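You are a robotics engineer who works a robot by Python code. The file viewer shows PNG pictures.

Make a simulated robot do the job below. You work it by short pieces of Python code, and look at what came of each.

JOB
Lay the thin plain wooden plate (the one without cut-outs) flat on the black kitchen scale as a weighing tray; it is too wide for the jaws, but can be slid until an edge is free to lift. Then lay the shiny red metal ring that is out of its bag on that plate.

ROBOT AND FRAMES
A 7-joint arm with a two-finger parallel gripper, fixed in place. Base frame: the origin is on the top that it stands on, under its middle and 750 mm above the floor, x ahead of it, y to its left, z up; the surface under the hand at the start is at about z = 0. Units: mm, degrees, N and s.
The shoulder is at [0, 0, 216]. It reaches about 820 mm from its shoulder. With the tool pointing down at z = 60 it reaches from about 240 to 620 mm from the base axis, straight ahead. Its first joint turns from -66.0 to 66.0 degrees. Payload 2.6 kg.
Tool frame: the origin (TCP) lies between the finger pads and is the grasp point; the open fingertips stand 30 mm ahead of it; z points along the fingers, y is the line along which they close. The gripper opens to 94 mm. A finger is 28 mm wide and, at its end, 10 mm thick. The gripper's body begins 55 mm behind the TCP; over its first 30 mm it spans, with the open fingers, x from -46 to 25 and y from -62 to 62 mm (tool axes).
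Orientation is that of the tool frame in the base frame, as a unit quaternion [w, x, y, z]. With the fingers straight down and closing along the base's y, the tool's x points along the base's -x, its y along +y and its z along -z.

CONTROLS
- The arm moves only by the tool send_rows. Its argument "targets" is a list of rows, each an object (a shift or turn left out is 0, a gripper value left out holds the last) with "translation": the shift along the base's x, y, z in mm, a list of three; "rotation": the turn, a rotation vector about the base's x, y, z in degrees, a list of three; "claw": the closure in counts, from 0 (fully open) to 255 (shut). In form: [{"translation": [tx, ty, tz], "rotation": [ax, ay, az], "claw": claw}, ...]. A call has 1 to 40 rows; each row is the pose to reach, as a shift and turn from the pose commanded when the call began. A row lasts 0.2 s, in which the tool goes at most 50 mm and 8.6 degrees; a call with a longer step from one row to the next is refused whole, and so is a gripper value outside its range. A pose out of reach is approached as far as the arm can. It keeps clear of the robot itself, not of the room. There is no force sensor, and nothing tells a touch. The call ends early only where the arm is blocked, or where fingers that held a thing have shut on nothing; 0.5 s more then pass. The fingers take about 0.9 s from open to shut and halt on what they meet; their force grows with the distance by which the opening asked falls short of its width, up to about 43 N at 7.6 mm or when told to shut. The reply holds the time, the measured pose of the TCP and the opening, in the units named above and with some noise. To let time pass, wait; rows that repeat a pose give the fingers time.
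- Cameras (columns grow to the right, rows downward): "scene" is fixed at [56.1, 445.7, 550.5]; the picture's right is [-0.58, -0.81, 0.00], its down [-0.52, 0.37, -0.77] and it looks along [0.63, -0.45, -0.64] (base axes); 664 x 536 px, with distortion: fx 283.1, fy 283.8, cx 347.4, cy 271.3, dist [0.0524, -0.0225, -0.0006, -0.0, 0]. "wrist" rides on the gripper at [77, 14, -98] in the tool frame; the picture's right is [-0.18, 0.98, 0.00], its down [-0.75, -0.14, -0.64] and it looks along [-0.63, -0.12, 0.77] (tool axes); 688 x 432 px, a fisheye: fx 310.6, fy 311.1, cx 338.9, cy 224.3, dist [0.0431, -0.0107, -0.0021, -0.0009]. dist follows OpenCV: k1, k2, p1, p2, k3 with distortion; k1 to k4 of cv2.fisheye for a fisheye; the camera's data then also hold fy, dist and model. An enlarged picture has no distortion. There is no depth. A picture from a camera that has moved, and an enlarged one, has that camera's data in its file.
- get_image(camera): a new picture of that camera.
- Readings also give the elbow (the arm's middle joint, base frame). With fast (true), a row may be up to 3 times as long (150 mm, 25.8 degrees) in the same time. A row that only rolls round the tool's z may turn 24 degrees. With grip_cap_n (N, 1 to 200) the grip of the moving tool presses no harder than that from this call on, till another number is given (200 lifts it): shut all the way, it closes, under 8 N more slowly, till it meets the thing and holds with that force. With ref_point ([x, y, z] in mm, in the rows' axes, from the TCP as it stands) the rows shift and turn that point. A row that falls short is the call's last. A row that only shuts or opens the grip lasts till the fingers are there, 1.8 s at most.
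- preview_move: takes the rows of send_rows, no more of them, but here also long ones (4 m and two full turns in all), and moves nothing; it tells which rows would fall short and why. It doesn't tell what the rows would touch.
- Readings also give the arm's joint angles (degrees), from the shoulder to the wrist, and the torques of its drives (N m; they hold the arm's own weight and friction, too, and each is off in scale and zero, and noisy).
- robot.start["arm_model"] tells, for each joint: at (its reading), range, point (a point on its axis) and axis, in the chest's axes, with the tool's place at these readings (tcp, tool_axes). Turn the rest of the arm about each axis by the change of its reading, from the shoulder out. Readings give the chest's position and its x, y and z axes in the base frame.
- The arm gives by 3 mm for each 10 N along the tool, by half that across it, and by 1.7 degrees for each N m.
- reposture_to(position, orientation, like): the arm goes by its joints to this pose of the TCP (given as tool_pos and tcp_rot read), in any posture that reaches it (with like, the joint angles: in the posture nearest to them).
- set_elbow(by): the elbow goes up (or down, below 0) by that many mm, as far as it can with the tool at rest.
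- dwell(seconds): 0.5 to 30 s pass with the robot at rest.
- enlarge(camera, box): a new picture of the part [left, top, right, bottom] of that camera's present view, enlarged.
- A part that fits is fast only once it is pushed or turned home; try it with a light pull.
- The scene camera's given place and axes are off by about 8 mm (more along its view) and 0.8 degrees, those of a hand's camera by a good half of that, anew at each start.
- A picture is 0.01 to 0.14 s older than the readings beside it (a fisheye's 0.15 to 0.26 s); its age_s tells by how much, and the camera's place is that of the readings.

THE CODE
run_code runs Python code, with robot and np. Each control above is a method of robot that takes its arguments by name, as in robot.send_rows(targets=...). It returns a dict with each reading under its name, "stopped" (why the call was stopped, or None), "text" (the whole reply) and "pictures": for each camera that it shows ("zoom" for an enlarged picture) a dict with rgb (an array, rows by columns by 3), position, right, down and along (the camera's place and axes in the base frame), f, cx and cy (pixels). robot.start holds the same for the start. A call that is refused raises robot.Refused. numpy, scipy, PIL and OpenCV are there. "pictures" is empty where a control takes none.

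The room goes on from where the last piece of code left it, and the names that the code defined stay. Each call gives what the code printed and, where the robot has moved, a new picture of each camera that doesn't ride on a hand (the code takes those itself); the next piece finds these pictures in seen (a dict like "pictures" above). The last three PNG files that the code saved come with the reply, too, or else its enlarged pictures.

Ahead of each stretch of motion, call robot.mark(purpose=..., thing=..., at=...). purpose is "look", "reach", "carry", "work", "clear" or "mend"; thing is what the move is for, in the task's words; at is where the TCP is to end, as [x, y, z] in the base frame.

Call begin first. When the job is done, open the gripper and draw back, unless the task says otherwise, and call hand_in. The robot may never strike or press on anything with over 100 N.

Request:
begin()

```text
The code runs in /workdir/runs/start0.
clock: 0.0
tool_pos: [311.1, 150.3, 205.4]
tcp_rot: [0.0, 0.0, 1.0, 0.0]
gripper_width: 93.8
joint angles: [-25.9, 5.4, 0.0, 111.7, -20.7, 74.1, 5.2]
joint torques: [0.78, -5.13, -0.16, -6.53, 0.01, -0.05, -0.03]
elbow: [51.7, 25.8, 523.4]
chest position: [0.4, -0.6, 216.3]
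chest axes: [[1.0, 0.0, 0.0], [0.0, 1.0, 0.0], [0.0, 0.0, 1.0]]
at 0 s; pictures: scene
```

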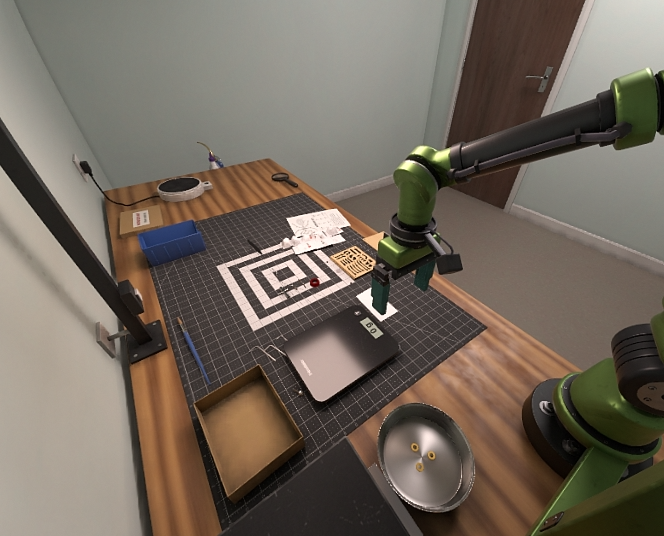

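```python
import numpy as np, cv2
from PIL import Image
print(robot.start.keys())
print(robot.start['arm_model'])
print(robot.start['text'])
r=robot.get_image(camera='wrist')
print(r['text'])
w=r['pictures']['wrist']
print({k:v for k,v in w.items() if k!='rgb'})
Image.fromarray(w['rgb']).save('w0.png')
r=robot.enlarge(camera='scene',box=[260,190,440,335])
z=r['pictures']['zoom']
print({k:v for k,v in z.items() if k!='rgb'}, z['rgb'].shape)
Image.fromarray(z['rgb']).save('z0.png')
s=robot.start['pictures']['scene']
print({k:v for k,v in s.items() if k!='rgb'})
```

```text
dict_keys(['stopped', 'text', 'clock', 'tool_pos', 'tcp_rot', 'gripper_width', 'joint angles', 'joint torques', 'elbow', 'chest position', 'chest axes', 'pictures', 'arm_model'])
{'at': [-25.87, 5.39, 0.0, 111.69, -20.72, 74.1, 5.22], 'range': [[-64.0, 64.0], [-84.0, 118.0], [-147.0, 147.0], [2.0, 147.0], [-164.0, 164.0], [-164.0, 164.0], [-172.0, 172.0]], 'point': [[0.0, 0.0, -116.0], [0.0, 0.0, 0.0], [7.9, 3.8, 92.6], [51.1, 24.8, 306.0], [142.0, 68.8, 285.6], [310.8, 150.7, 189.7], [310.9, 150.7, 124.7]], 'axis': [[0.0, 0.0, -1.0], [-0.4363, 0.8998, 0.0], [0.0845, 0.041, 0.9956], [-0.4363, 0.8998, 0.0], [0.8012, 0.3885, -0.4552], [-0.0781, 0.8622, -0.5005], [0.0006, -0.0003, -1.0]], 'slides': [False, False, False, False, False, False, False], 'tcp': [311.0, 150.7, -10.3], 'tool_axes': [[-1.0, 0.0004, -0.0006], [0.0004, 1.0, -0.0003], [0.0006, -0.0003, -1.0]]}
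clock: 0.0
tool_pos: [311.1, 150.3, 205.4]
tcp_rot: [0.0, 0.0, 1.0, 0.0]
gripper_width: 93.8
joint angles: [-25.9, 5.4, 0.0, 111.7, -20.7, 74.1, 5.2]
joint torques: [0.78, -5.13, -0.16, -6.53, 0.01, -0.05, -0.03]
elbow: [51.7, 25.8, 523.4]
chest position: [0.4, -0.6, 216.3]
chest axes: [[1.0, 0.0, 0.0], [0.0, 1.0, 0.0], [0.0, 0.0, 1.0]]
taken
{'position': array([234.2, 166.4, 304.2]), 'right': array([ 1.850e-01,  9.827e-01, -8.000e-04]), 'down': array([ 0.7539, -0.1414,  0.6417]), 'along': array([ 0.6305, -0.1193, -0.767 ]), 'f': 310.6, 'cx': 338.9, 'cy': 224.3, 'fy': 311.1, 'dist': array([ 0.0431, -0.0107, -0.0021, -0.0009]), 'model': 'fisheye', 'age_s': 0.244}
{'position': array([ 56.1, 445.7, 550.5]), 'right': array([-0.5807, -0.8142,  0.    ]), 'down': array([-0.5176,  0.3691, -0.7719]), 'along': array([ 0.6285, -0.4482, -0.6357]), 'f': 1049.6, 'cx': 322.3, 'cy': 300.3, 'age_s': 0.135} (536, 664, 3)
{'position': array([ 56.1, 445.7, 550.5]), 'right': array([-0.5807, -0.8142,  0.    ]), 'down': array([-0.5176,  0.3691, -0.7719]), 'along': array([ 0.6285, -0.4482, -0.6357]), 'f': 283.1, 'cx': 347.4, 'cy': 271.3, 'fy': 283.8, 'dist': array([ 0.0524, -0.0225, -0.0006, -0.    ,  0.    ]), 'model': 'radial', 'age_s': 0.135}
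at 0 s; pictures: w0.png, z0.png
```

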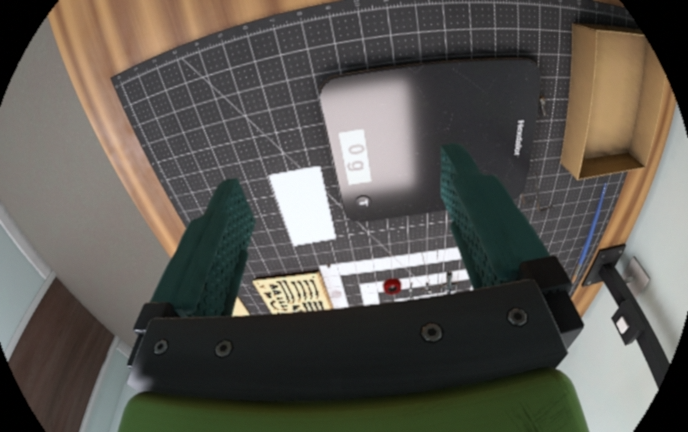

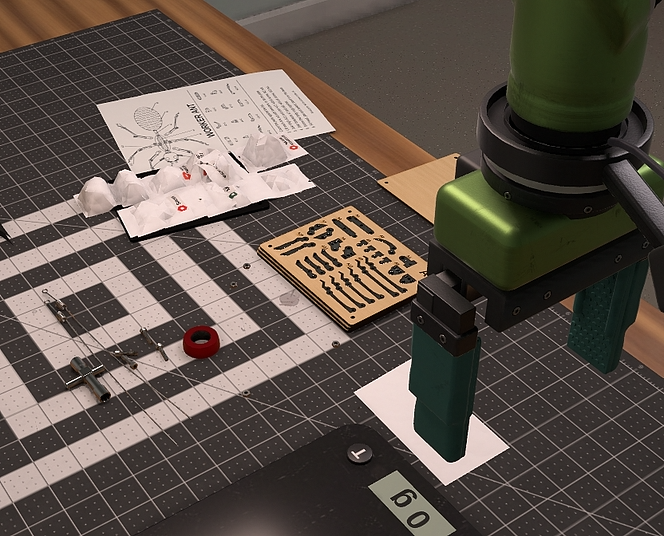

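```python
def ray(p,u,v):
    fx=p['f'];fy=p.get('fy',fx)
    K=np.array([[fx,0,p['cx']],[0,fy,p['cy']],[0,0,1.]])
    pt=np.array([[[u,v]]],float)
    if p.get('model')=='fisheye':
        x,y=cv2.fisheye.undistortPoints(pt,K,np.array(p['dist'],float))[0,0]
    elif 'dist' in p:
        x,y=cv2.undistortPoints(pt,K,np.array(p['dist'],float))[0,0]
    else:
        x,y=(u-p['cx'])/fx,(v-p['cy'])/fy
    d=x*np.array(p['right'])+y*np.array(p['down'])+np.array(p['along'])
    return np.array(p['position'],float),d/np.linalg.norm(d)
def onz(p,u,v,z=0):
    o,d=ray(p,u,v); return o+d*(z-o[2])/d[2]
def proj(p,P):
    P=np.asarray(P,float); sh=P.shape[:-1]
    Q=P.reshape(-1,3)-np.array(p['position'])
    X=Q@np.array(p['right']);Y=Q@np.array(p['down']);Z=Q@np.array(p['along'])
    fx=p['f'];fy=p.get('fy',fx)
    if p.get('model')=='fisheye':
        r=np.hypot(X,Y)+1e-9;th=np.arctan2(r,Z);k=p['dist']
        td=th*(1+k[0]*th**2+k[1]*th**4+k[2]*th**6+k[3]*th**8)
        x=X/r*td;y=Y/r*td
        bad=th>1.4
    else:
        bad=Z<=1;Z=np.where(bad,1,Z)
        x=X/Z;y=Y/Z
        if 'dist' in p:
            k1,k2,p1,p2,k3=p['dist'];r2=x*x+y*y;bad|=r2>2.6
            c=1+k1*r2+k2*r2**2+k3*r2**3
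            x,y=x*c+2*p1*x*y+p2*(r2+2*x*x),y*c+p1*(r2+2*y*y)+2*p2*x*y
    uv=np.stack([x*fx+p['cx'],y*fy+p['cy']],-1);uv[bad]=-1e4
    return uv.reshape(sh+(2,))
def top(p,x0,x1,y0,y1,z=0,s=2,grid=50,name=None):
    # up = +x, left = +y
    xs=x1-np.arange(int((x1-x0)*s))/s; ys=y1-np.arange(int((y1-y0)*s))/s
    X,Y=np.meshgrid(xs,ys,indexing='ij')
    uv=proj(p,np.stack([X,Y,np.full_like(X,z)],-1)).astype(np.float32)
    im=cv2.remap(np.ascontiguousarray(p['rgb']),uv[...,0],uv[...,1],cv2.INTER_CUBIC)
    if grid:
        for x in range(int(np.ceil(x0/grid)*grid),int(x1)+1,grid):
            r=int((x1-x)*s);cv2.line(im,(0,r),(12,r),(0,255,255),1);cv2.putText(im,str(x),(14,r+4),0,0.4,(0,255,255),1)
            for y in range(int(np.ceil(y0/grid)*grid),int(y1)+1,grid):
                c=int((y1-y)*s);cv2.drawMarker(im,(c,r),(0,255,255),cv2.MARKER_CROSS,5,1)
        for y in range(int(np.ceil(y0/grid)*grid),int(y1)+1,grid):
            c=int((y1-y)*s);cv2.line(im,(c,0),(c,12),(0,255,255),1);cv2.putText(im,str(y),(c-12,24),0,0.4,(0,255,255),1)
    if name: Image.fromarray(im).save(name)
    return im
s0=robot.get_image(camera='scene')['pictures']['scene']
w0=w; z0=z
top(s0,0,900,-350,550,s=1.1,name='t0.png')
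top(w0,150,700,-250,450,s=1.4,name='t1.png')
r=robot.enlarge(camera='scene',box=[320,200,430,290]); z1=r['pictures']['zoom']
Image.fromarray(z1['rgb']).save('z1.png')
```

```text
at 0 s; pictures: t0.png, t1.png, z1.png
```

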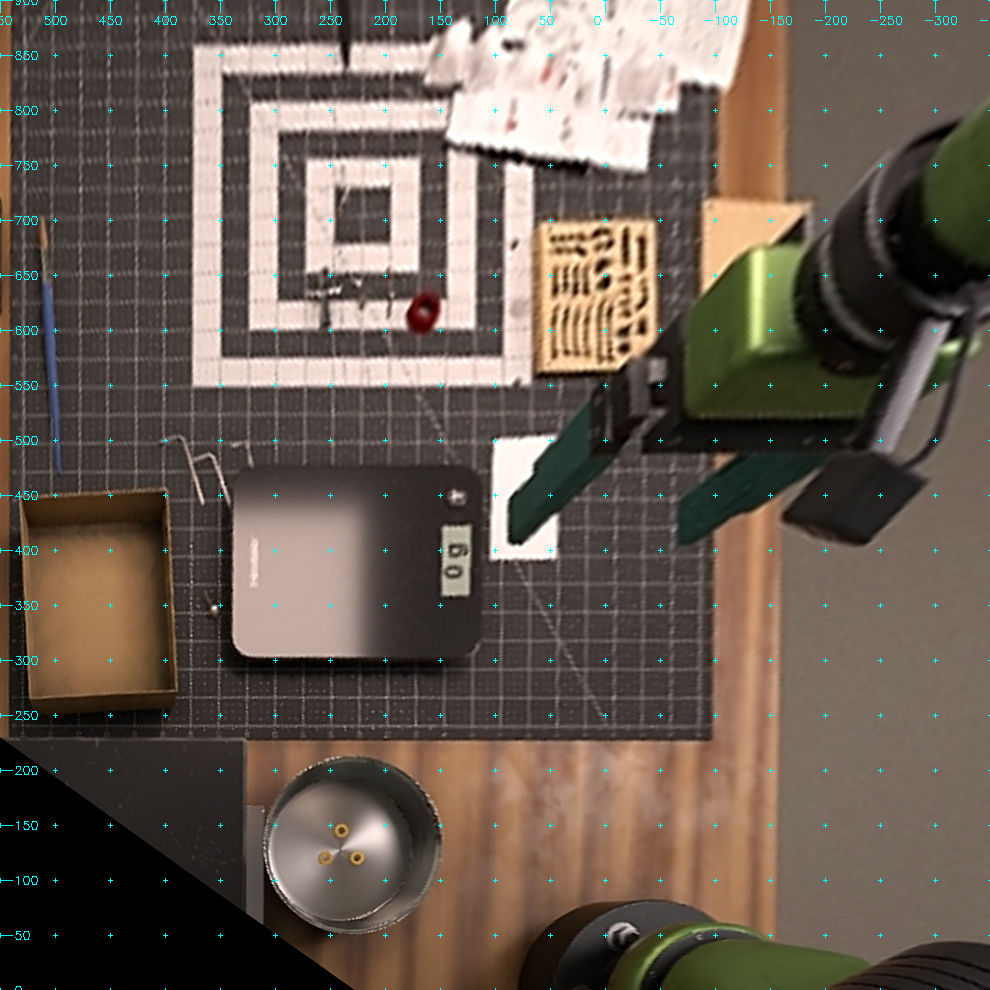

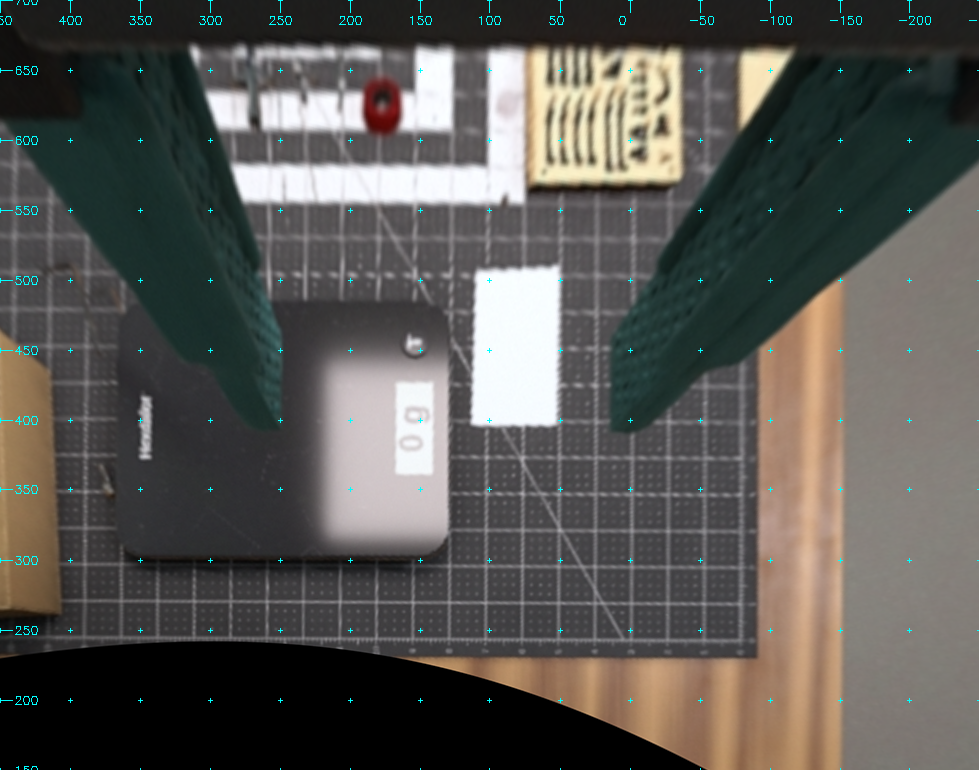

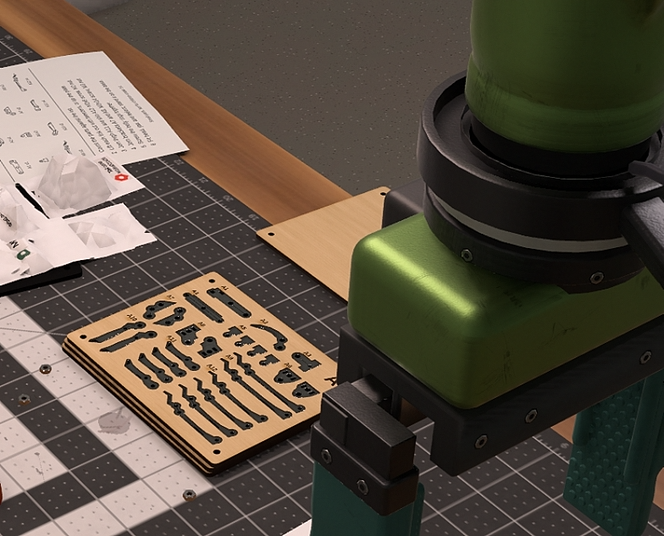

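```python
def zoom(cam,box,name=None):
    z=robot.enlarge(camera=cam,box=[int(b) for b in box])['pictures']['zoom']
    if name: Image.fromarray(z['rgb']).save(name)
    return z
z2=zoom('scene',[275,290,410,410],'z2.png')
z3=zoom('scene',[285,260,345,308],'z3.png')
z4=zoom('wrist',[200,230,420,330],'z4.png')
for uv in [(256,233),(388,186),(349,301),(354,195),(0,14),(62,341),(212,271),(212,464),(212,476)]:
    print(uv,onz(z1,*uv,0).round(1),onz(z1,*uv,5).round(1))
print(z2['f'],z3['f'],z4['f'],z4['rgb'].shape)
```

```text
(256, 233) [715.  -88.4   0. ] [709.1 -83.5   5. ]
(388, 186) [ 709.6 -186.9    0. ] [ 703.6 -181.1    5. ]
(349, 301) [629.9 -88.2   0. ] [624.7 -83.4   5. ]
(354, 195) [ 713.7 -163.1    0. ] [ 707.8 -157.5    5. ]
(0, 14) [1050.7 -114.7    0. ] [1041.7 -109.6    5. ]
(62, 341) [691.7  62.9   0. ] [685.9  66.4   5. ]
(212, 271) [698.3 -43.5   0. ] [692.5 -39.    5. ]
(212, 464) [562.4  57.6   0. ] [557.8  61.1   5. ]
(212, 476) [555.2  63.    0. ] [550.6  66.5   5. ]
1282.8 3138.4 893.8 (688, 688, 3)
at 0 s; pictures: z2.png, z3.png, z4.png
```

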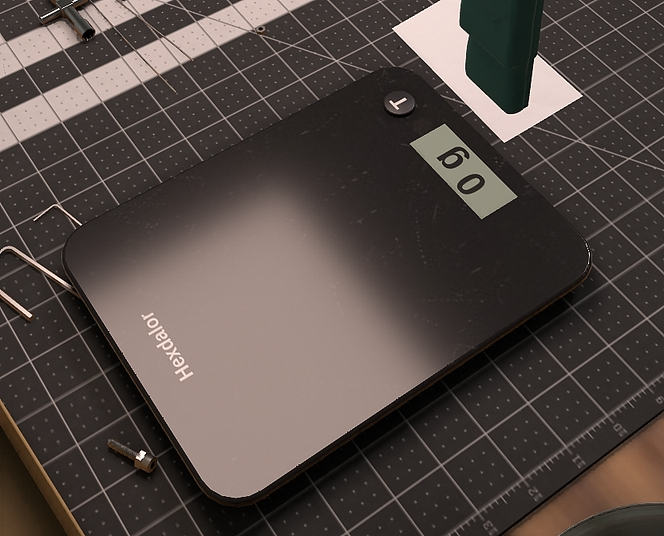

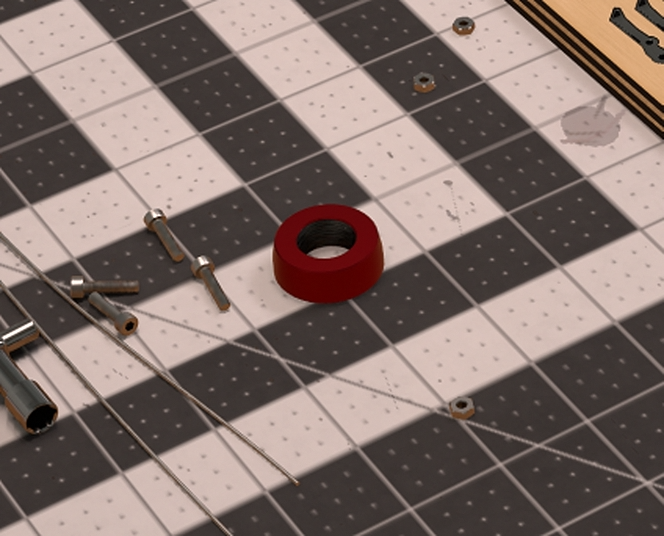

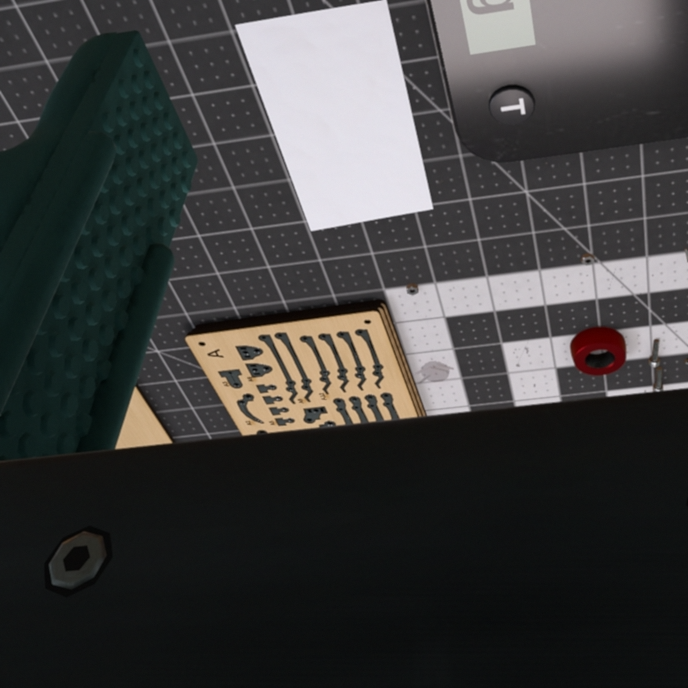

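```python
Sz=[zoom('scene',b) for b in [[370,280,500,385],[290,350,420,455],[150,290,290,400],[140,220,270,325],[190,190,330,290],[300,200,430,305]]]
Wz=[zoom('wrist',b) for b in [[100,0,340,240],[300,0,600,200],[200,150,480,330]]]
def mosaic(ps,x0,x1,y0,y1,z=0,s=2,name=None,grid=50):
    out=None
    for p in ps:
        im=top(p,x0,x1,y0,y1,z,s,grid)
        if out is None: out=im
        else:
            m=cv2.dilate((out.sum(2)==0).astype(np.uint8),np.ones((5,5)))>0
            m&=im.sum(2)>0
            out[m]=im[m]
    if name: Image.fromarray(out).save(name)
    return out
mosaic([z1,z0,z2]+Sz,200,760,-220,420,s=1.6,name='m0.png')
mosaic(Wz,200,760,-220,420,s=1.6,name='m1.png')
print([ (p['f'],p['position'],p['along']) for p in Wz])
```

```text
[(572.7, array([234.2, 166.4, 304.2]), array([ 0.6305, -0.1193, -0.767 ])), (443.5, array([234.2, 166.4, 304.2]), array([ 0.6305, -0.1193, -0.767 ])), (690.9, array([234.2, 166.4, 304.2]), array([ 0.6305, -0.1193, -0.767 ]))]
at 0 s; pictures: m0.png, m1.png
```

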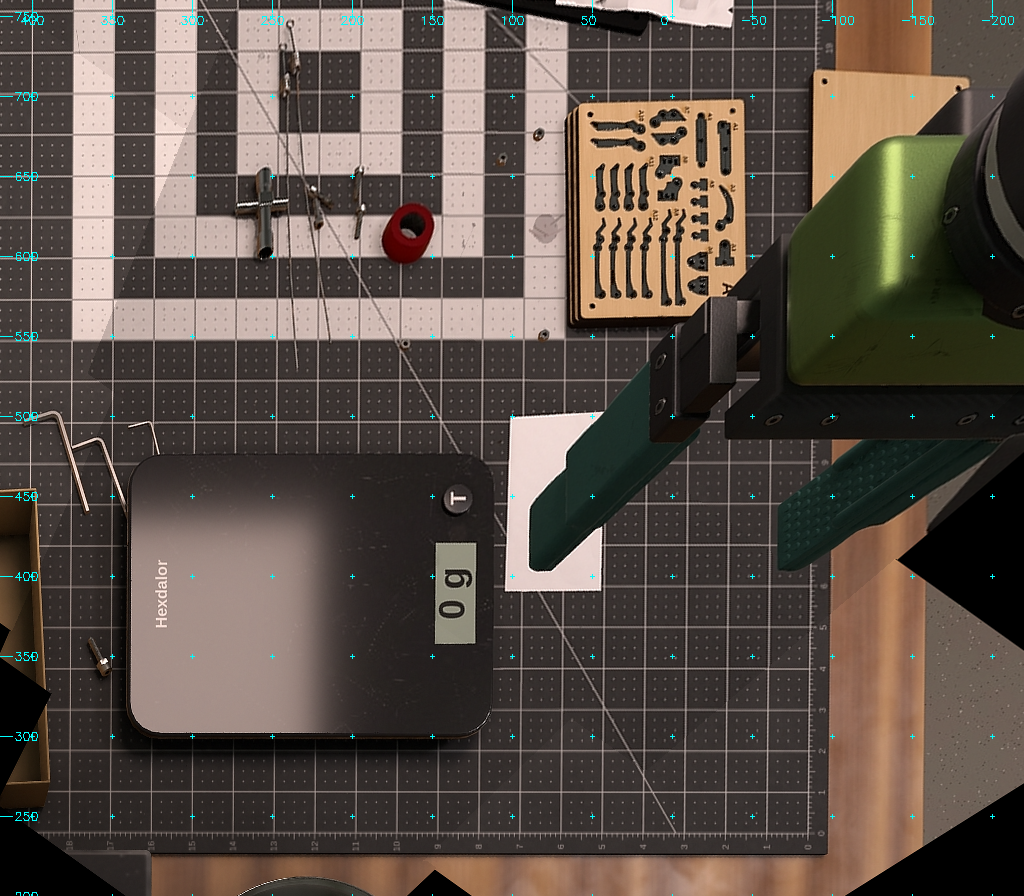

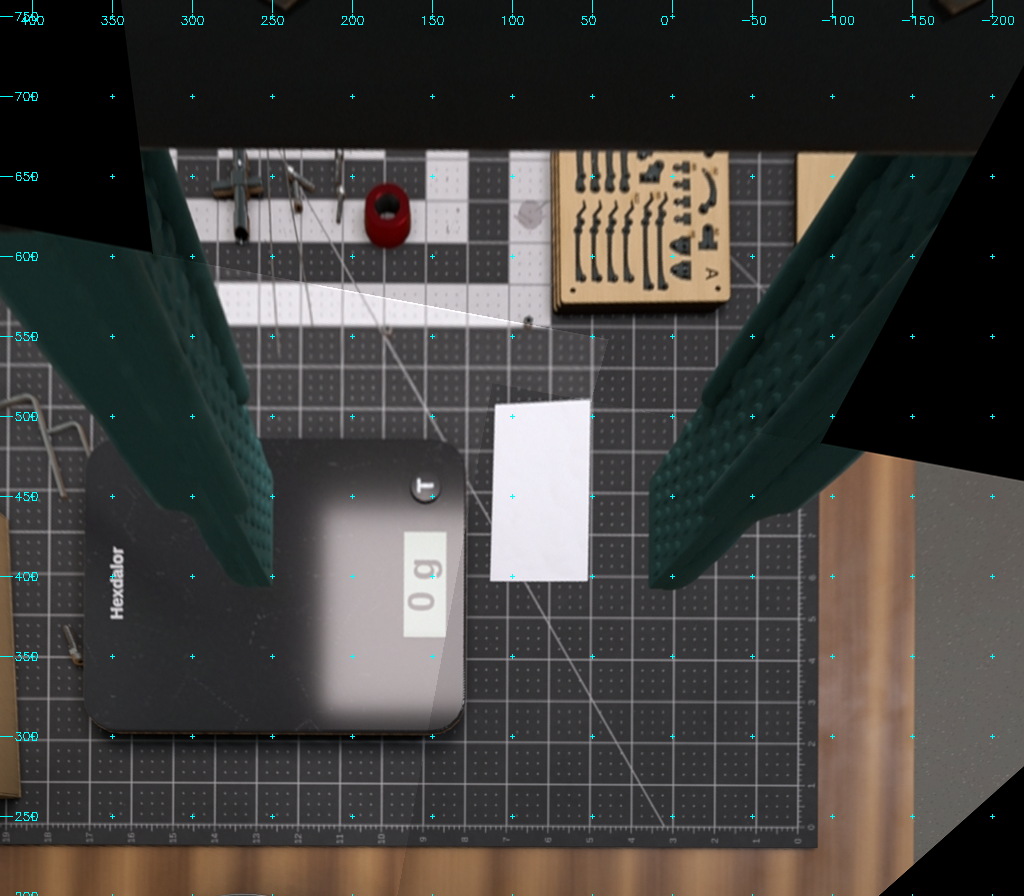

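```python
from scipy.spatial.transform import Rotation as Rot, Slerp
from scipy.optimize import least_squares
from scipy.ndimage import gaussian_filter1d, map_coordinates
def patch(p,c,z,h=9,s=5):
    t=np.arange(-h*s,h*s+1)/s
    X,Y=np.meshgrid(c[0]+t,c[1]+t,indexing='ij')
    uv=proj(p,np.stack([X,Y,np.full_like(X,z)],-1))
    H,W=p['rgb'].shape[:2]
    if uv[...,0].min()<1 or uv[...,1].min()<1 or uv[...,0].max()>W-2 or uv[...,1].max()>H-2: return None,None
    im=cv2.remap(np.ascontiguousarray(p['rgb']),uv[...,0].astype(np.float32),uv[...,1].astype(np.float32),cv2.INTER_LINEAR).astype(float)
    return im,t
def findx(p,c,z=0,rng=4):
    im,t=patch(p,c,z)
    if im is None: return None
    g=im.mean(2)
    if g.mean()>130 or g.mean()<25 or np.percentile(g,70)-np.percentile(g,5)>0.6*np.median(g): return None
    out=[]
    for ax in (1,0):
        pr=np.median(g,axis=ax); pr=gaussian_filter1d(pr,2); b=np.median(pr)
        m=np.abs(t)<=rng; k=np.argmax(np.where(m,pr,-1))
        if pr[k]-b<0.25*b or not(m[k-1] and m[k+1]): return None
        wv=np.clip(pr[k-10:k+11]-b-0.3*(pr[k]-b),0,None)
        out.append((wv*t[k-10:k+11]).sum()/wv.sum())
    return np.array([c[0]+out[0],c[1]+out[1],z])
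def gridpts(p,pred,z=0,rng=4):
    o=[]
    for i in range(1,35):
        for j in range(1,23):
            q=findx(p,pred(i,j),z,rng)
            if q is not None:
                Q=q-p['position']; Z=Q@p['along']
                o.append((i,j,Q@p['right']/Z,Q@p['down']/Z,q[0],q[1]))
    return np.array(o).reshape(-1,6)
GS=np.vstack([gridpts(p,lambda i,j:(239+25.78*i,-85+25.65*j-0.15*i)) for p in Sz+[z0,z1,z2]])
GW=np.vstack([gridpts(p,lambda i,j:(243.5+26.1*i,-78+25.9*j)) for p in Wz])
print(len(GS),len(GW))
def Rc(p):
    M=np.array([p['right'],p['down'],p['along']]).T
    return Rot.from_matrix(M).as_matrix()
def pnp(G,p,org):
    P=np.c_[G[:,0]*25.4+org[0],G[:,1]*25.4+org[1],np.zeros(len(G))]
    d=np.c_[G[:,2:4],np.ones(len(G))];d/=np.linalg.norm(d,axis=1)[:,None]
    def f(x):
        R=Rot.from_rotvec(x[3:],degrees=True).as_matrix()@Rc(p)
        Q=(P-p['position']-x[:3])@R;Q/=np.linalg.norm(Q,axis=1)[:,None]
        return ((Q-d)*1000).ravel()
    r=least_squares(f,np.zeros(6),loss='cauchy',f_scale=0.5)
    print(r.x.round(2),'med res mrad',np.median(np.abs(r.fun)).round(3),np.percentile(np.abs(r.fun),95).round(2))
    return r.x
pnp(GS,s0,(242,-78));pnp(GW,w0,(242,-78))
```

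```text
576 144
[ 5.45 -2.6   0.29  0.43  0.36  0.22] med res mrad 0.032 0.15
[-2.3  -5.22 -7.52 -0.05 -0.02  0.27] med res mrad 0.069 0.3
at 0 s; pictures: none, as the robot has not moved
```

```python
xs=pnp(GS,s0,(242,-78));xw=pnp(GW,w0,(242,-78))
def corr(p,x):
    q=dict(p);R=Rot.from_rotvec(x[3:],degrees=True).as_matrix()@Rc(p)
    q['position']=p['position']+x[:3];q['right'],q['down'],q['along']=R.T
    return q
f1=zoom('scene',[362,262,438,322],'f1.png')
f2=zoom('wrist',[180,160,280,260],'f2.png')
f3=zoom('wrist',[410,130,510,230],'f3.png')
```

```text
[ 5.45 -2.6   0.29  0.43  0.36  0.22] med res mrad 0.032 0.15
[-2.3  -5.22 -7.52 -0.05 -0.02  0.27] med res mrad 0.069 0.3
at 0 s; pictures: f1.png, f2.png, f3.png
```

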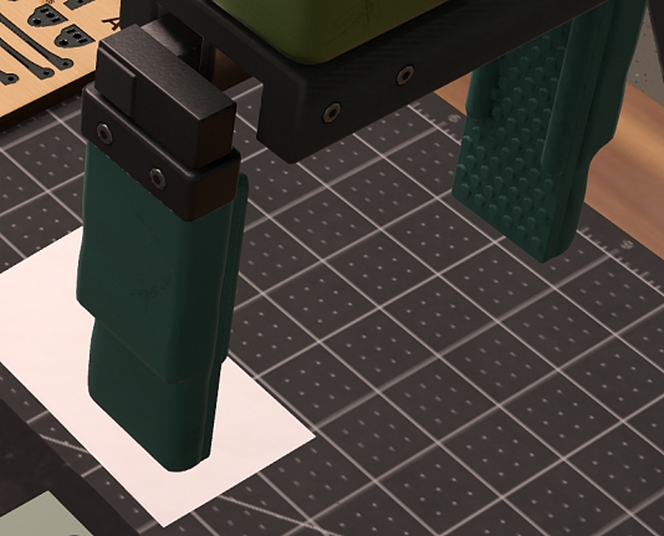

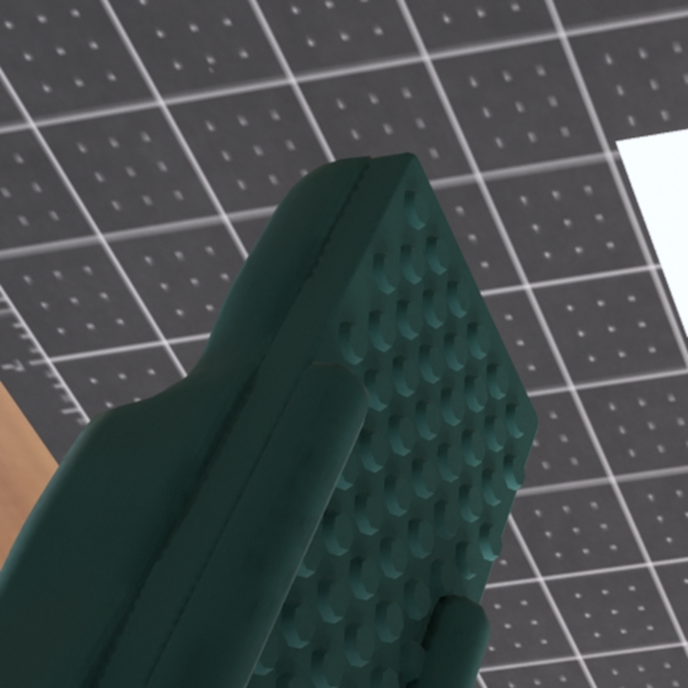

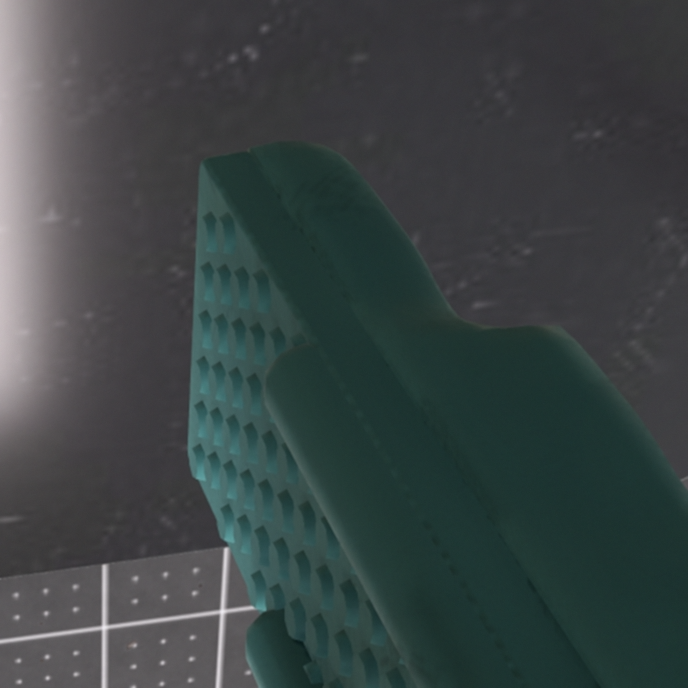

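```python
def tri(*rays):
    A=np.zeros((3,3));b=np.zeros(3)
    for o,d in rays:
        M=np.eye(3)-np.outer(d,d);A+=M;b+=M@o
    P=np.linalg.solve(A,b)
    return P.round(1),[round(float(np.linalg.norm(np.cross(P-o,d))),2) for o,d in rays]
F1,F2,F3=corr(f1,xs),corr(f2,xw),corr(f3,xw)
a=tri(ray(F1,543,263),ray(F2,413,152));b=tri(ray(F1,452,194),ray(F2,540,422))
print(a,b)
zz=(a[0][2]+b[0][2])/2
print(onz(F3,202,160,zz),onz(F3,188,462,zz))
print(onz(F1,209,458,zz))
# finger profile at near side x
def onx(p,u,v,x):
    o,d=ray(p,u,v); return (o+d*(x-o[0])/d[0]).round(1)
for uv in [(250,152),(330,150),(455,320),(550,328),(687,500),(280,360),(266,385)]: print(uv,onx(F3,*uv,a[0][0]))
# scale: T button & display corners
Z2=corr(z2,xs);Z4=corr(z4,xw)
print('T',tri(ray(Z2,399,101),ray(Z4,513,106)))
print('disp',tri(ray(Z2,445,124),ray(Z4,470,54)),tri(ray(Z2,410,143),ray(Z4,535,44)))
print('paper',tri(ray(Z2,392,29),ray(Z4,433,209)))
Z3=corr(z3,xs)
print('ring top',tri(ray(Z3,326,234),ray(Z4,599,358)))
Z1=corr(z1,xs)
print('stack hole',tri(ray(Z1,216,452),ray(Z4,368,322)))
```

```text
(array([296.2,  99.9, 173.5]), [0.28, 0.28]) (array([322.9, 100.6, 174.3]), [0.25, 0.25])
[296.36470565 195.3995191  173.9       ] [324.05454342 195.30042786 173.9       ]
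[295.30132819 196.36163491 173.9       ]
(250, 152) [296.2 198.8 174.2]
(330, 150) [296.2 204.  175.9]
(455, 320) [296.2 204.  200.4]
(550, 328) [296.2 208.7 202.8]
(687, 500) [296.2 208.5 220.7]
(280, 360) [296.2 192.9 201.9]
(266, 385) [296.2 191.4 204.4]
T (array([433.1, 151.6,  22.2]), [0.3, 0.3])
disp (array([408.8, 139. ,  18.6]), [0.35, 0.35]) (array([408.4, 162.9,  19.4]), [0.17, 0.17])
paper (array([497.7, 108.3,   0.9]), [0.55, 0.55])
ring top (array([607.4, 173.6,   9.8]), [0.54, 0.54])
stack hole (array([558.5,  64.5,   9.3]), [0.27, 0.27])
at 0 s; pictures: none, as the robot has not moved
```

```python
off=np.array([1.1,2.5,1.8,0,0,0]);XS=xs+off;XW=xw+off
ORG=np.array([243.1,-75.5,1.8])
Z1=corr(z1,XS)
p1=corr(zoom('scene',[350,215,410,263],'p1.png'),XS)
for uv in [(256,233),(388,186),(349,301)]: print('plate',onz(Z1,*uv,4).round(1))
for uv in [(354,195),(150,80),(20,0)]: print('edge',onz(Z1,*uv,0).round(1))
for uv in [(62,341),(212,271),(212,464),(84,337),(214,276),(216,452)]: print('stack',onz(Z1,*uv,11).round(1))
S=[corr(p,XS) for p in [z1,z0,z2]+Sz]
more=[corr(zoom('scene',b),XS) for b in [[440,290,600,420],[360,380,540,530],[250,150,370,245]]]
mosaic([p1]+S+more+[corr(s0,XS)],0,1000,-300,450,z=0,s=1.1,name='m0.png')
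p2=zoom('scene',[270,205,355,268],'p2.png')
```

```text
plate [708.4 -72.2   4. ]
plate [ 702.6 -168.2    4. ]
plate [625.3 -72.9   4. ]
edge [ 711.4 -149.3    0. ]
edge [ 899.9 -130.4    0. ]
edge [1051.8 -121.7    0. ]
stack [678.3  80.1  11. ]
stack [684.2 -22.5  11. ]
stack [553.4  74.   11. ]
stack [674.5  68.8  11. ]
stack [679.7 -20.6  11. ]
stack [559.4  67.1  11. ]
at 0 s; pictures: p1.png, m0.png, p2.png
```

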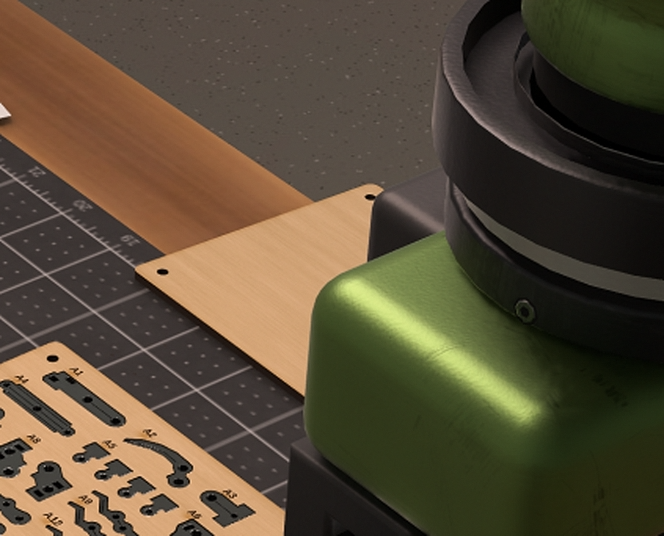

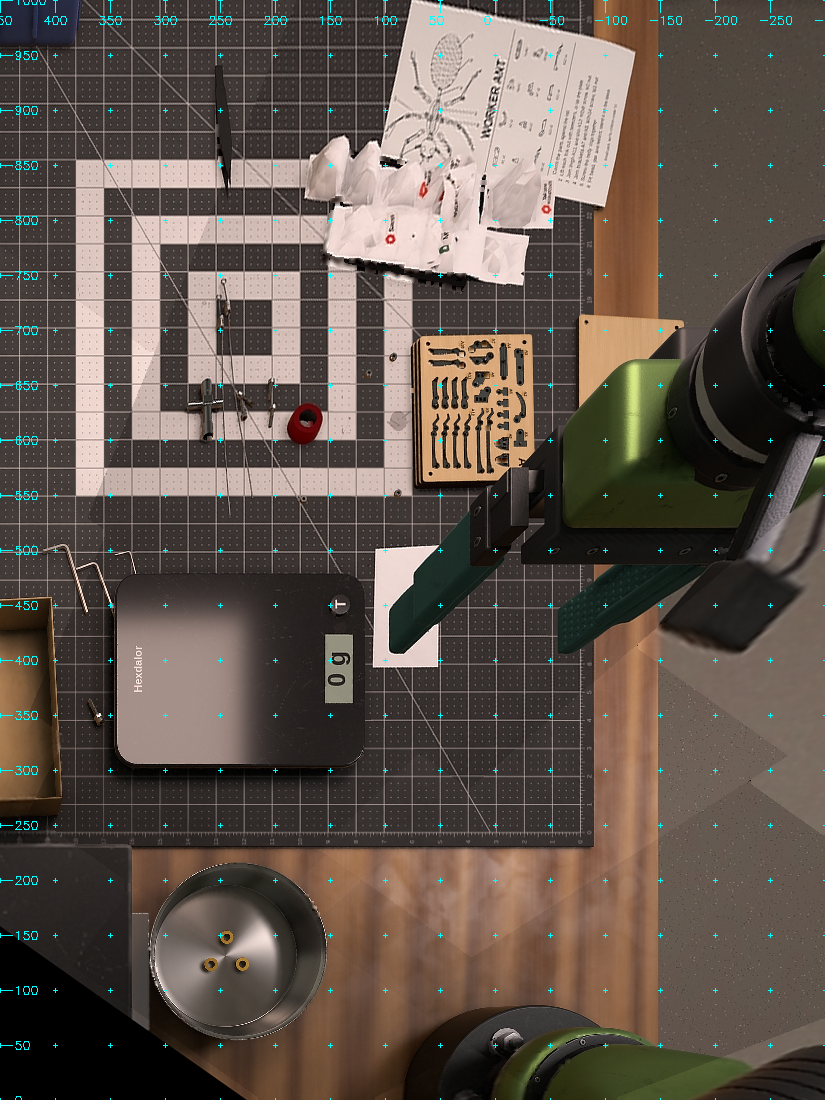

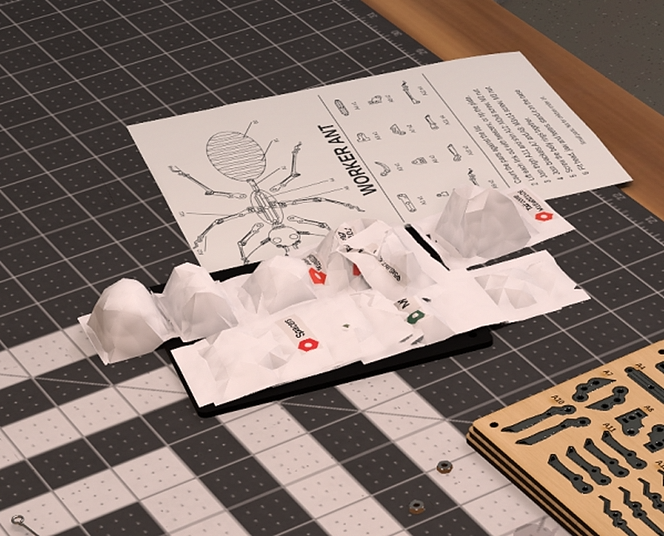

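```python
ps=np.array([robot.get_image(camera='wrist')['pictures']['wrist']['position'] for _ in range(8)])
print(ps.mean(0),ps.std(0))
CMD={'p':np.array([311.1,150.4,205.5]),'R':Rot.from_quat([0,1,0,0]),'c':0}
def claw(w): return int(round(np.clip(255*(1-w/94.),0,255)))
def rows_of(poses):
    out=[]
    for p,R,c in poses:
        d={'translation':[float(v) for v in (np.array(p)-CMD['p'])],'rotation':[float(v) for v in (R*CMD['R'].inv()).as_rotvec(degrees=True)]}
        if c is not None: d['claw']=int(c)
        out.append(d)
    return out
from scipy.interpolate import PchipInterpolator, CubicSpline
from scipy.spatial.transform import RotationSpline
def path(wps,v=38,w=7.2,ramp=3,start=None,endv=0.0):
    # smooth path through waypoints (p,R), from the commanded pose; returns list of (p,R)
    st=start or (CMD['p'],CMD['R'])
    P=np.array([st[0]]+[q[0] for q in wps],float);Rs=Rot.concatenate([st[1]]+[q[1] for q in wps])
    d=[max(np.linalg.norm(P[i+1]-P[i])/v,np.degrees((Rs[i+1]*Rs[i].inv()).magnitude())/w,1e-3) for i in range(len(P)-1)]
    t=np.r_[0,np.cumsum(d)]
    fp=PchipInterpolator(t,P) if len(P)>2 else (lambda s:P[0]+np.outer(s,P[1]-P[0])/t[1])
    fr=Slerp(t,Rs)
    s=np.linspace(0,t[-1],600);pp=fp(s);rr=fr(s)
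    c=np.maximum(np.linalg.norm(np.diff(pp,axis=0),axis=1)/v,np.degrees((rr[1:]*rr[:-1].inv()).magnitude())/w)
    L=np.r_[0,np.cumsum(c)]
    n=1
    while True:
        k=np.arange(n);sp=np.minimum(1,np.minimum((k+1)/(ramp+0.5),(n-k)/(ramp+0.5)+endv))
        if sp.sum()>=L[-1]: break
        n+=1
    u=np.cumsum(sp)/sp.sum()*L[-1];ss=np.clip(np.interp(u,L,s),0,t[-1])
    return [(p,r) for p,r in zip(fp(ss),fr(ss))]
def withclaw(ps,c0=None,c1=None,a=0,b=1):
    n=len(ps);o=[]
    for i,(p,R) in enumerate(ps):
        if c1 is None: c=c0
        else: c=round(c0+(c1-c0)*np.clip(((i+1)/n-a)/(b-a),0,1))
        o.append((p,R,c))
    return o
def go(poses,**kw):
    global last
    last=robot.send_rows(targets=rows_of(poses),**kw)
    print(last['text'])
    if last['stopped'] is None:
        CMD['p']=np.array(poses[-1][0],float);CMD['R']=poses[-1][1]
    else: print('STOPPED',last['stopped'])
    q=last['tcp_rot'];Rm=Rot.from_quat([q[1],q[2],q[3],q[0]])
    print('err',(np.array(last['tool_pos'])-poses[-1][0]).round(1),(Rm*poses[-1][1].inv()).as_rotvec(degrees=True).round(2))
    return last
def Rside(psi,tilt=0):
    a=np.radians(psi);z=np.array([np.cos(a),np.sin(a),0]);x=np.array([np.sin(a),-np.cos(a),0])
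    return Rot.from_rotvec([tilt,0,0],degrees=True)*Rot.from_matrix(np.array([x,np.cross(z,x),z]).T)
Rg=Rside(40,2)
Pg=np.array([630,-151.5,1.5])-Rg.apply([-14,0,30])
Ppre=Pg-Rg.apply([0,0,65])
print(Pg,Ppre,(Rg*CMD['R'].inv()).as_rotvec(degrees=True))
sl=Slerp([0,1],Rot.concatenate([CMD['R'],Rg]))
pa=path([((470,-110,170),sl(0.68)),(Ppre+[-6,-5,70],sl(0.95)),(Ppre,Rg)])
print(len(pa))
pv=robot.preview_move(targets=rows_of(withclaw(pa+[(Pg,Rg)])))
print(pv)
```

```text
[234.2 166.4 304.2] [2.84217094e-14 0.00000000e+00 0.00000000e+00]
[ 6.16017693e+02 -1.81489970e+02  4.52727161e-01] [ 566.22480444 -223.24571293   -1.0054155 ] [-44.5610104  -98.95672154  95.56139518]
24
{'stopped': None, 'text': 'every row is in reach', 'every row is in reach': '', 'pictures': {}}
at 0 s; pictures: scene
```

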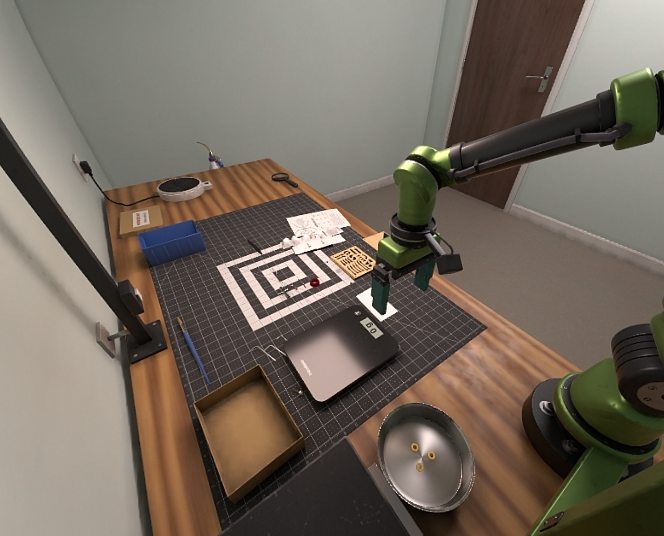

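```python
AM=robot.start['arm_model'];CH=np.array([0,0,216.])
def fk(q):
    R=np.eye(3);t=np.zeros(3);pts=[];ax=[]
    for i in range(7):
        p=R@np.array(AM['point'][i])+t;a=R@np.array(AM['axis'][i]);a/=np.linalg.norm(a)
        pts.append(p+CH);ax.append(a)
        D=Rot.from_rotvec(a*(q[i]-AM['at'][i]),degrees=True).as_matrix()
        R=D@R;t=D@(t-p)+p
    return R@np.array(AM['tcp'])+t+CH,Rot.from_matrix(R@np.array(AM['tool_axes']).T),np.array(pts),np.array(ax)
LIM=np.array(AM['range'])
def ik(q,p,R):
    q=np.array(q,float)
    for it in range(60):
        P,Rr,pts,ax=fk(q)
        e=np.r_[(p-P)/300,(R*Rr.inv()).as_rotvec()]
        if np.linalg.norm(e)<1e-4:break
        J=np.vstack([np.cross(ax,P-pts).T/300,ax.T])
        dq=J.T@np.linalg.solve(J@J.T+1e-3*np.eye(6),e)
        q=np.clip(q+np.degrees(dq)*min(1,0.1/np.abs(dq).max()),LIM[:,0],LIM[:,1])
    return q,np.linalg.norm(e)
def boxpts(x,y,z,n=5):
    g=np.meshgrid(np.linspace(*x,n),np.linspace(*y,n),np.linspace(*z,n));return np.stack(g,-1).reshape(-1,3)
def hand(wd):
    h=wd/2
    return {'fing':np.vstack([boxpts((-14,14),(s*h,s*(h+10)),(2,30)) for s in(1,-1)]+[boxpts((-15,15),(s*h,s*(h+16)),(-55,2)) for s in(1,-1)]),
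     'body':boxpts((-46,25),(-62,62),(-85,-55)),'back':boxpts((-52,52),(-62,62),(-240,-85)),'cam':boxpts((50,105),(-16,44),(-125,-80))}
def clear(p,R,wd,boxes):
    o={}
    for k,pts in hand(wd).items():
        W=R.apply(pts)+p;m=1e9
        for lo,hi in boxes:
            dd=np.maximum(np.array(lo)-W,W-np.array(hi))
            dist=np.where((dd>0).any(1),np.linalg.norm(np.maximum(dd,0),axis=1),dd.max(1))
            m=min(m,dist.min())
        o[k]=round(float(m),1)
    return o
TABLE=((-200,-148,-120),(1500,600,2));PL=((570,-172,0),(710,-70,5));SC=((300,124,0),(470,347,21))
q=np.array(robot.start['joint angles'])
for p,R in pa+[(Pg,Rg)]:
    q,e=ik(q,p,R);print(p.round(0),q.round(0),round(e,3),fk(q)[2][3].round(0),clear(p,R,94,[TABLE,PL]))
```

```text
[313. 146. 205.] [-26.   5.  -0. 112. -21.  73.   5.] 0.0 [ 48.  23. 523.] {'fing': 172.5, 'body': 257.2, 'back': 286.5, 'cam': 280.5}
[318. 136. 205.] [-26.   4.  -0. 114. -23.  70.   4.] 0.0 [ 43.  20. 524.] {'fing': 170.5, 'body': 254.2, 'back': 282.2, 'cam': 274.1}
[326. 121. 205.] [-25.   2.  -1. 116. -25.  65.   2.] 0.0 [ 35.  16. 525.] {'fing': 167.1, 'body': 249.2, 'back': 275.0, 'cam': 264.1}
[335. 104. 204.] [-24.  -0.  -2. 119. -28.  59.   1.] 0.0 [ 26.  11. 526.] {'fing': 162.9, 'body': 242.3, 'back': 265.6, 'cam': 251.7}
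[345.  86. 203.] [-23.  -2.  -3. 123. -30.  51.  -0.] 0.0 [ 17.   6. 527.] {'fing': 158.3, 'body': 234.4, 'back': 255.1, 'cam': 238.7}
[355.  68. 201.] [-22.  -3.  -4. 126. -32.  44.  -1.] 0.0 [ 11.   2. 527.] {'fing': 153.5, 'body': 225.7, 'back': 243.7, 'cam': 225.4}
[366.  49. 199.] [-20.  -4.  -6. 129. -35.  35.  -2.] 0.0 [  6.  -1. 527.] {'fing': 148.4, 'body': 216.2, 'back': 231.5, 'cam': 211.8}
[377.  31. 197.] [-18.  -4.  -8. 132. -37.  25.  -3.] 0.0 [  5.  -2. 527.] {'fing': 143.2, 'body': 206.1, 'back': 218.8, 'cam': 198.2}
[389.  12. 194.] [-16.  -4. -10. 134. -41.  14.  -1.] 0.0 [  8.  -3. 527.] {'fing': 137.9, 'body': 195.5, 'back': 205.7, 'cam': 184.8}
[401.  -7. 191.] [ -5.  -2.  -5. 136. -61.   3.  16.] 0.0 [ 17.  -1. 527.] {'fing': 132.5, 'body': 184.5, 'back': 192.3, 'cam': 171.6}
[414. -26. 188.] [  6.   1.  -0. 137. -29. -10. -18.] 0.0 [ 31.  -3. 526.] {'fing': 127.0, 'body': 173.2, 'back': 178.8, 'cam': 159.0}
[427. -46. 184.] [  9.   5.  -3. 136. -34. -22. -16.] 0.0 [ 51.  -9. 523.] {'fing': 121.6, 'body': 161.8, 'back': 165.3, 'cam': 146.9}
[440. -66. 180.] [ 13.   9.  -5. 135. -36. -34. -16.] 0.0 [ 75. -19. 517.] {'fing': 116.1, 'body': 150.4, 'back': 152.1, 'cam': 135.6}
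[453. -85. 176.] [ 16.  15.  -7. 132. -38. -46. -17.] 0.0 [101. -33. 508.] {'fing': 110.7, 'body': 139.0, 'back': 139.2, 'cam': 126.6}
[ 467. -106.  171.] [ 20.  21.  -7. 128. -39. -57. -17.] 0.0 [127. -51. 496.] {'fing': 105.4, 'body': 127.9, 'back': 126.8, 'cam': 125.6}
[ 482. -128.  164.] [ 24.  28.  -8. 122. -41. -66. -17.] 0.0 [152. -73. 477.] {'fing': 98.3, 'body': 115.2, 'back': 116.5, 'cam': 129.2}
[ 501. -155.  151.] [ 29.  36.  -7. 113. -43. -75. -17.] 0.0 [ 178. -101.  450.] {'fing': 85.9, 'body': 102.1, 'back': 111.9, 'cam': 128.7}
[ 521. -182.  135.] [ 32.  45.  -6. 103. -44. -82. -16.] 0.0 [ 200. -131.  416.] {'fing': 73.2, 'body': 93.3, 'back': 102.1, 'cam': 134.7}
[ 539. -206.  114.] [ 36.  54.  -5.  91. -46. -88. -15.] 0.0 [ 216. -159.  374.] {'fing': 53.5, 'body': 77.1, 'back': 85.4, 'cam': 147.1}
[ 553. -223.   90.] [ 38.  64.  -4.  78. -48. -93. -14.] 0.0 [ 227. -181.  328.] {'fing': 34.6, 'body': 69.5, 'back': 80.0, 'cam': 150.7}
[ 561. -228.   62.] [ 40.  73.  -2.  67. -49. -98. -14.] 0.0 [ 233. -195.  282.] {'fing': 23.4, 'body': 70.9, 'back': 83.7, 'cam': 148.5}
[ 565. -227.   31.] [  40.   80.   -1.   58.  -49. -100.  -14.] 0.0 [ 237. -200.  242.] {'fing': 27.9, 'body': 73.7, 'back': 87.5, 'cam': 147.4}
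[ 566. -225.    9.] [  40.   85.   -1.   52.  -50. -102.  -14.] 0.0 [ 238. -201.  216.] {'fing': 42.2, 'body': 73.8, 'back': 88.2, 'cam': 146.0}
[ 566. -223.   -1.] [  40.   87.   -1.   50.  -50. -102.  -14.] 0.0 [ 237. -201.  202.] {'fing': 43.3, 'body': 73.2, 'back': 87.9, 'cam': 144.8}
[ 616. -181.    0.] [ 34.  91.  -1.  42. -49. -95. -14.] 0.0 [ 258. -172.  185.] {'fing': 1.5, 'body': 27.2, 'back': 46.1, 'cam': 99.2}
at 0 s; pictures: none, as the robot has not moved
```

```python
robot.mark(purpose='reach',thing='thin plain wooden plate',at=[float(v) for v in Pg])
go(withclaw(pa,0,claw(40),0.2,0.8))
a1=corr(zoom('scene',[350,215,440,288],'a1.png'),XS)
a2=robot.get_image(camera='wrist')['pictures']['wrist'];Image.fromarray(a2['rgb']).save('a2.png')
a3=zoom('wrist',[250,40,450,240],'a3.png')
```

```text
clock: 5.7
tool_pos: [565.6, -222.7, -1.5]
tcp_rot: [0.651, -0.631, 0.304, -0.294]
gripper_width: 40.9
joint angles: [45.2, 87.2, 10.4, 50.8, -63.3, -95.4, -18.0]
joint torques: [0.27, -10.3, 2.22, -5.1, 0.75, -0.34, -0.07]
elbow: [221.7, -217.1, 203.5]
joints allow a turn about the tool's z of: [190.0, -160.0]
chest position: [0.4, -0.6, 216.3]
chest axes: [[1.0, 0.0, 0.0], [0.0, 1.0, 0.0], [0.0, 0.0, 1.0]]
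err [-0.6  0.5 -0.5] [-0.19  0.05 -0.01]
at 6 s; pictures: scene, a1.png, a2.png, a3.png
```

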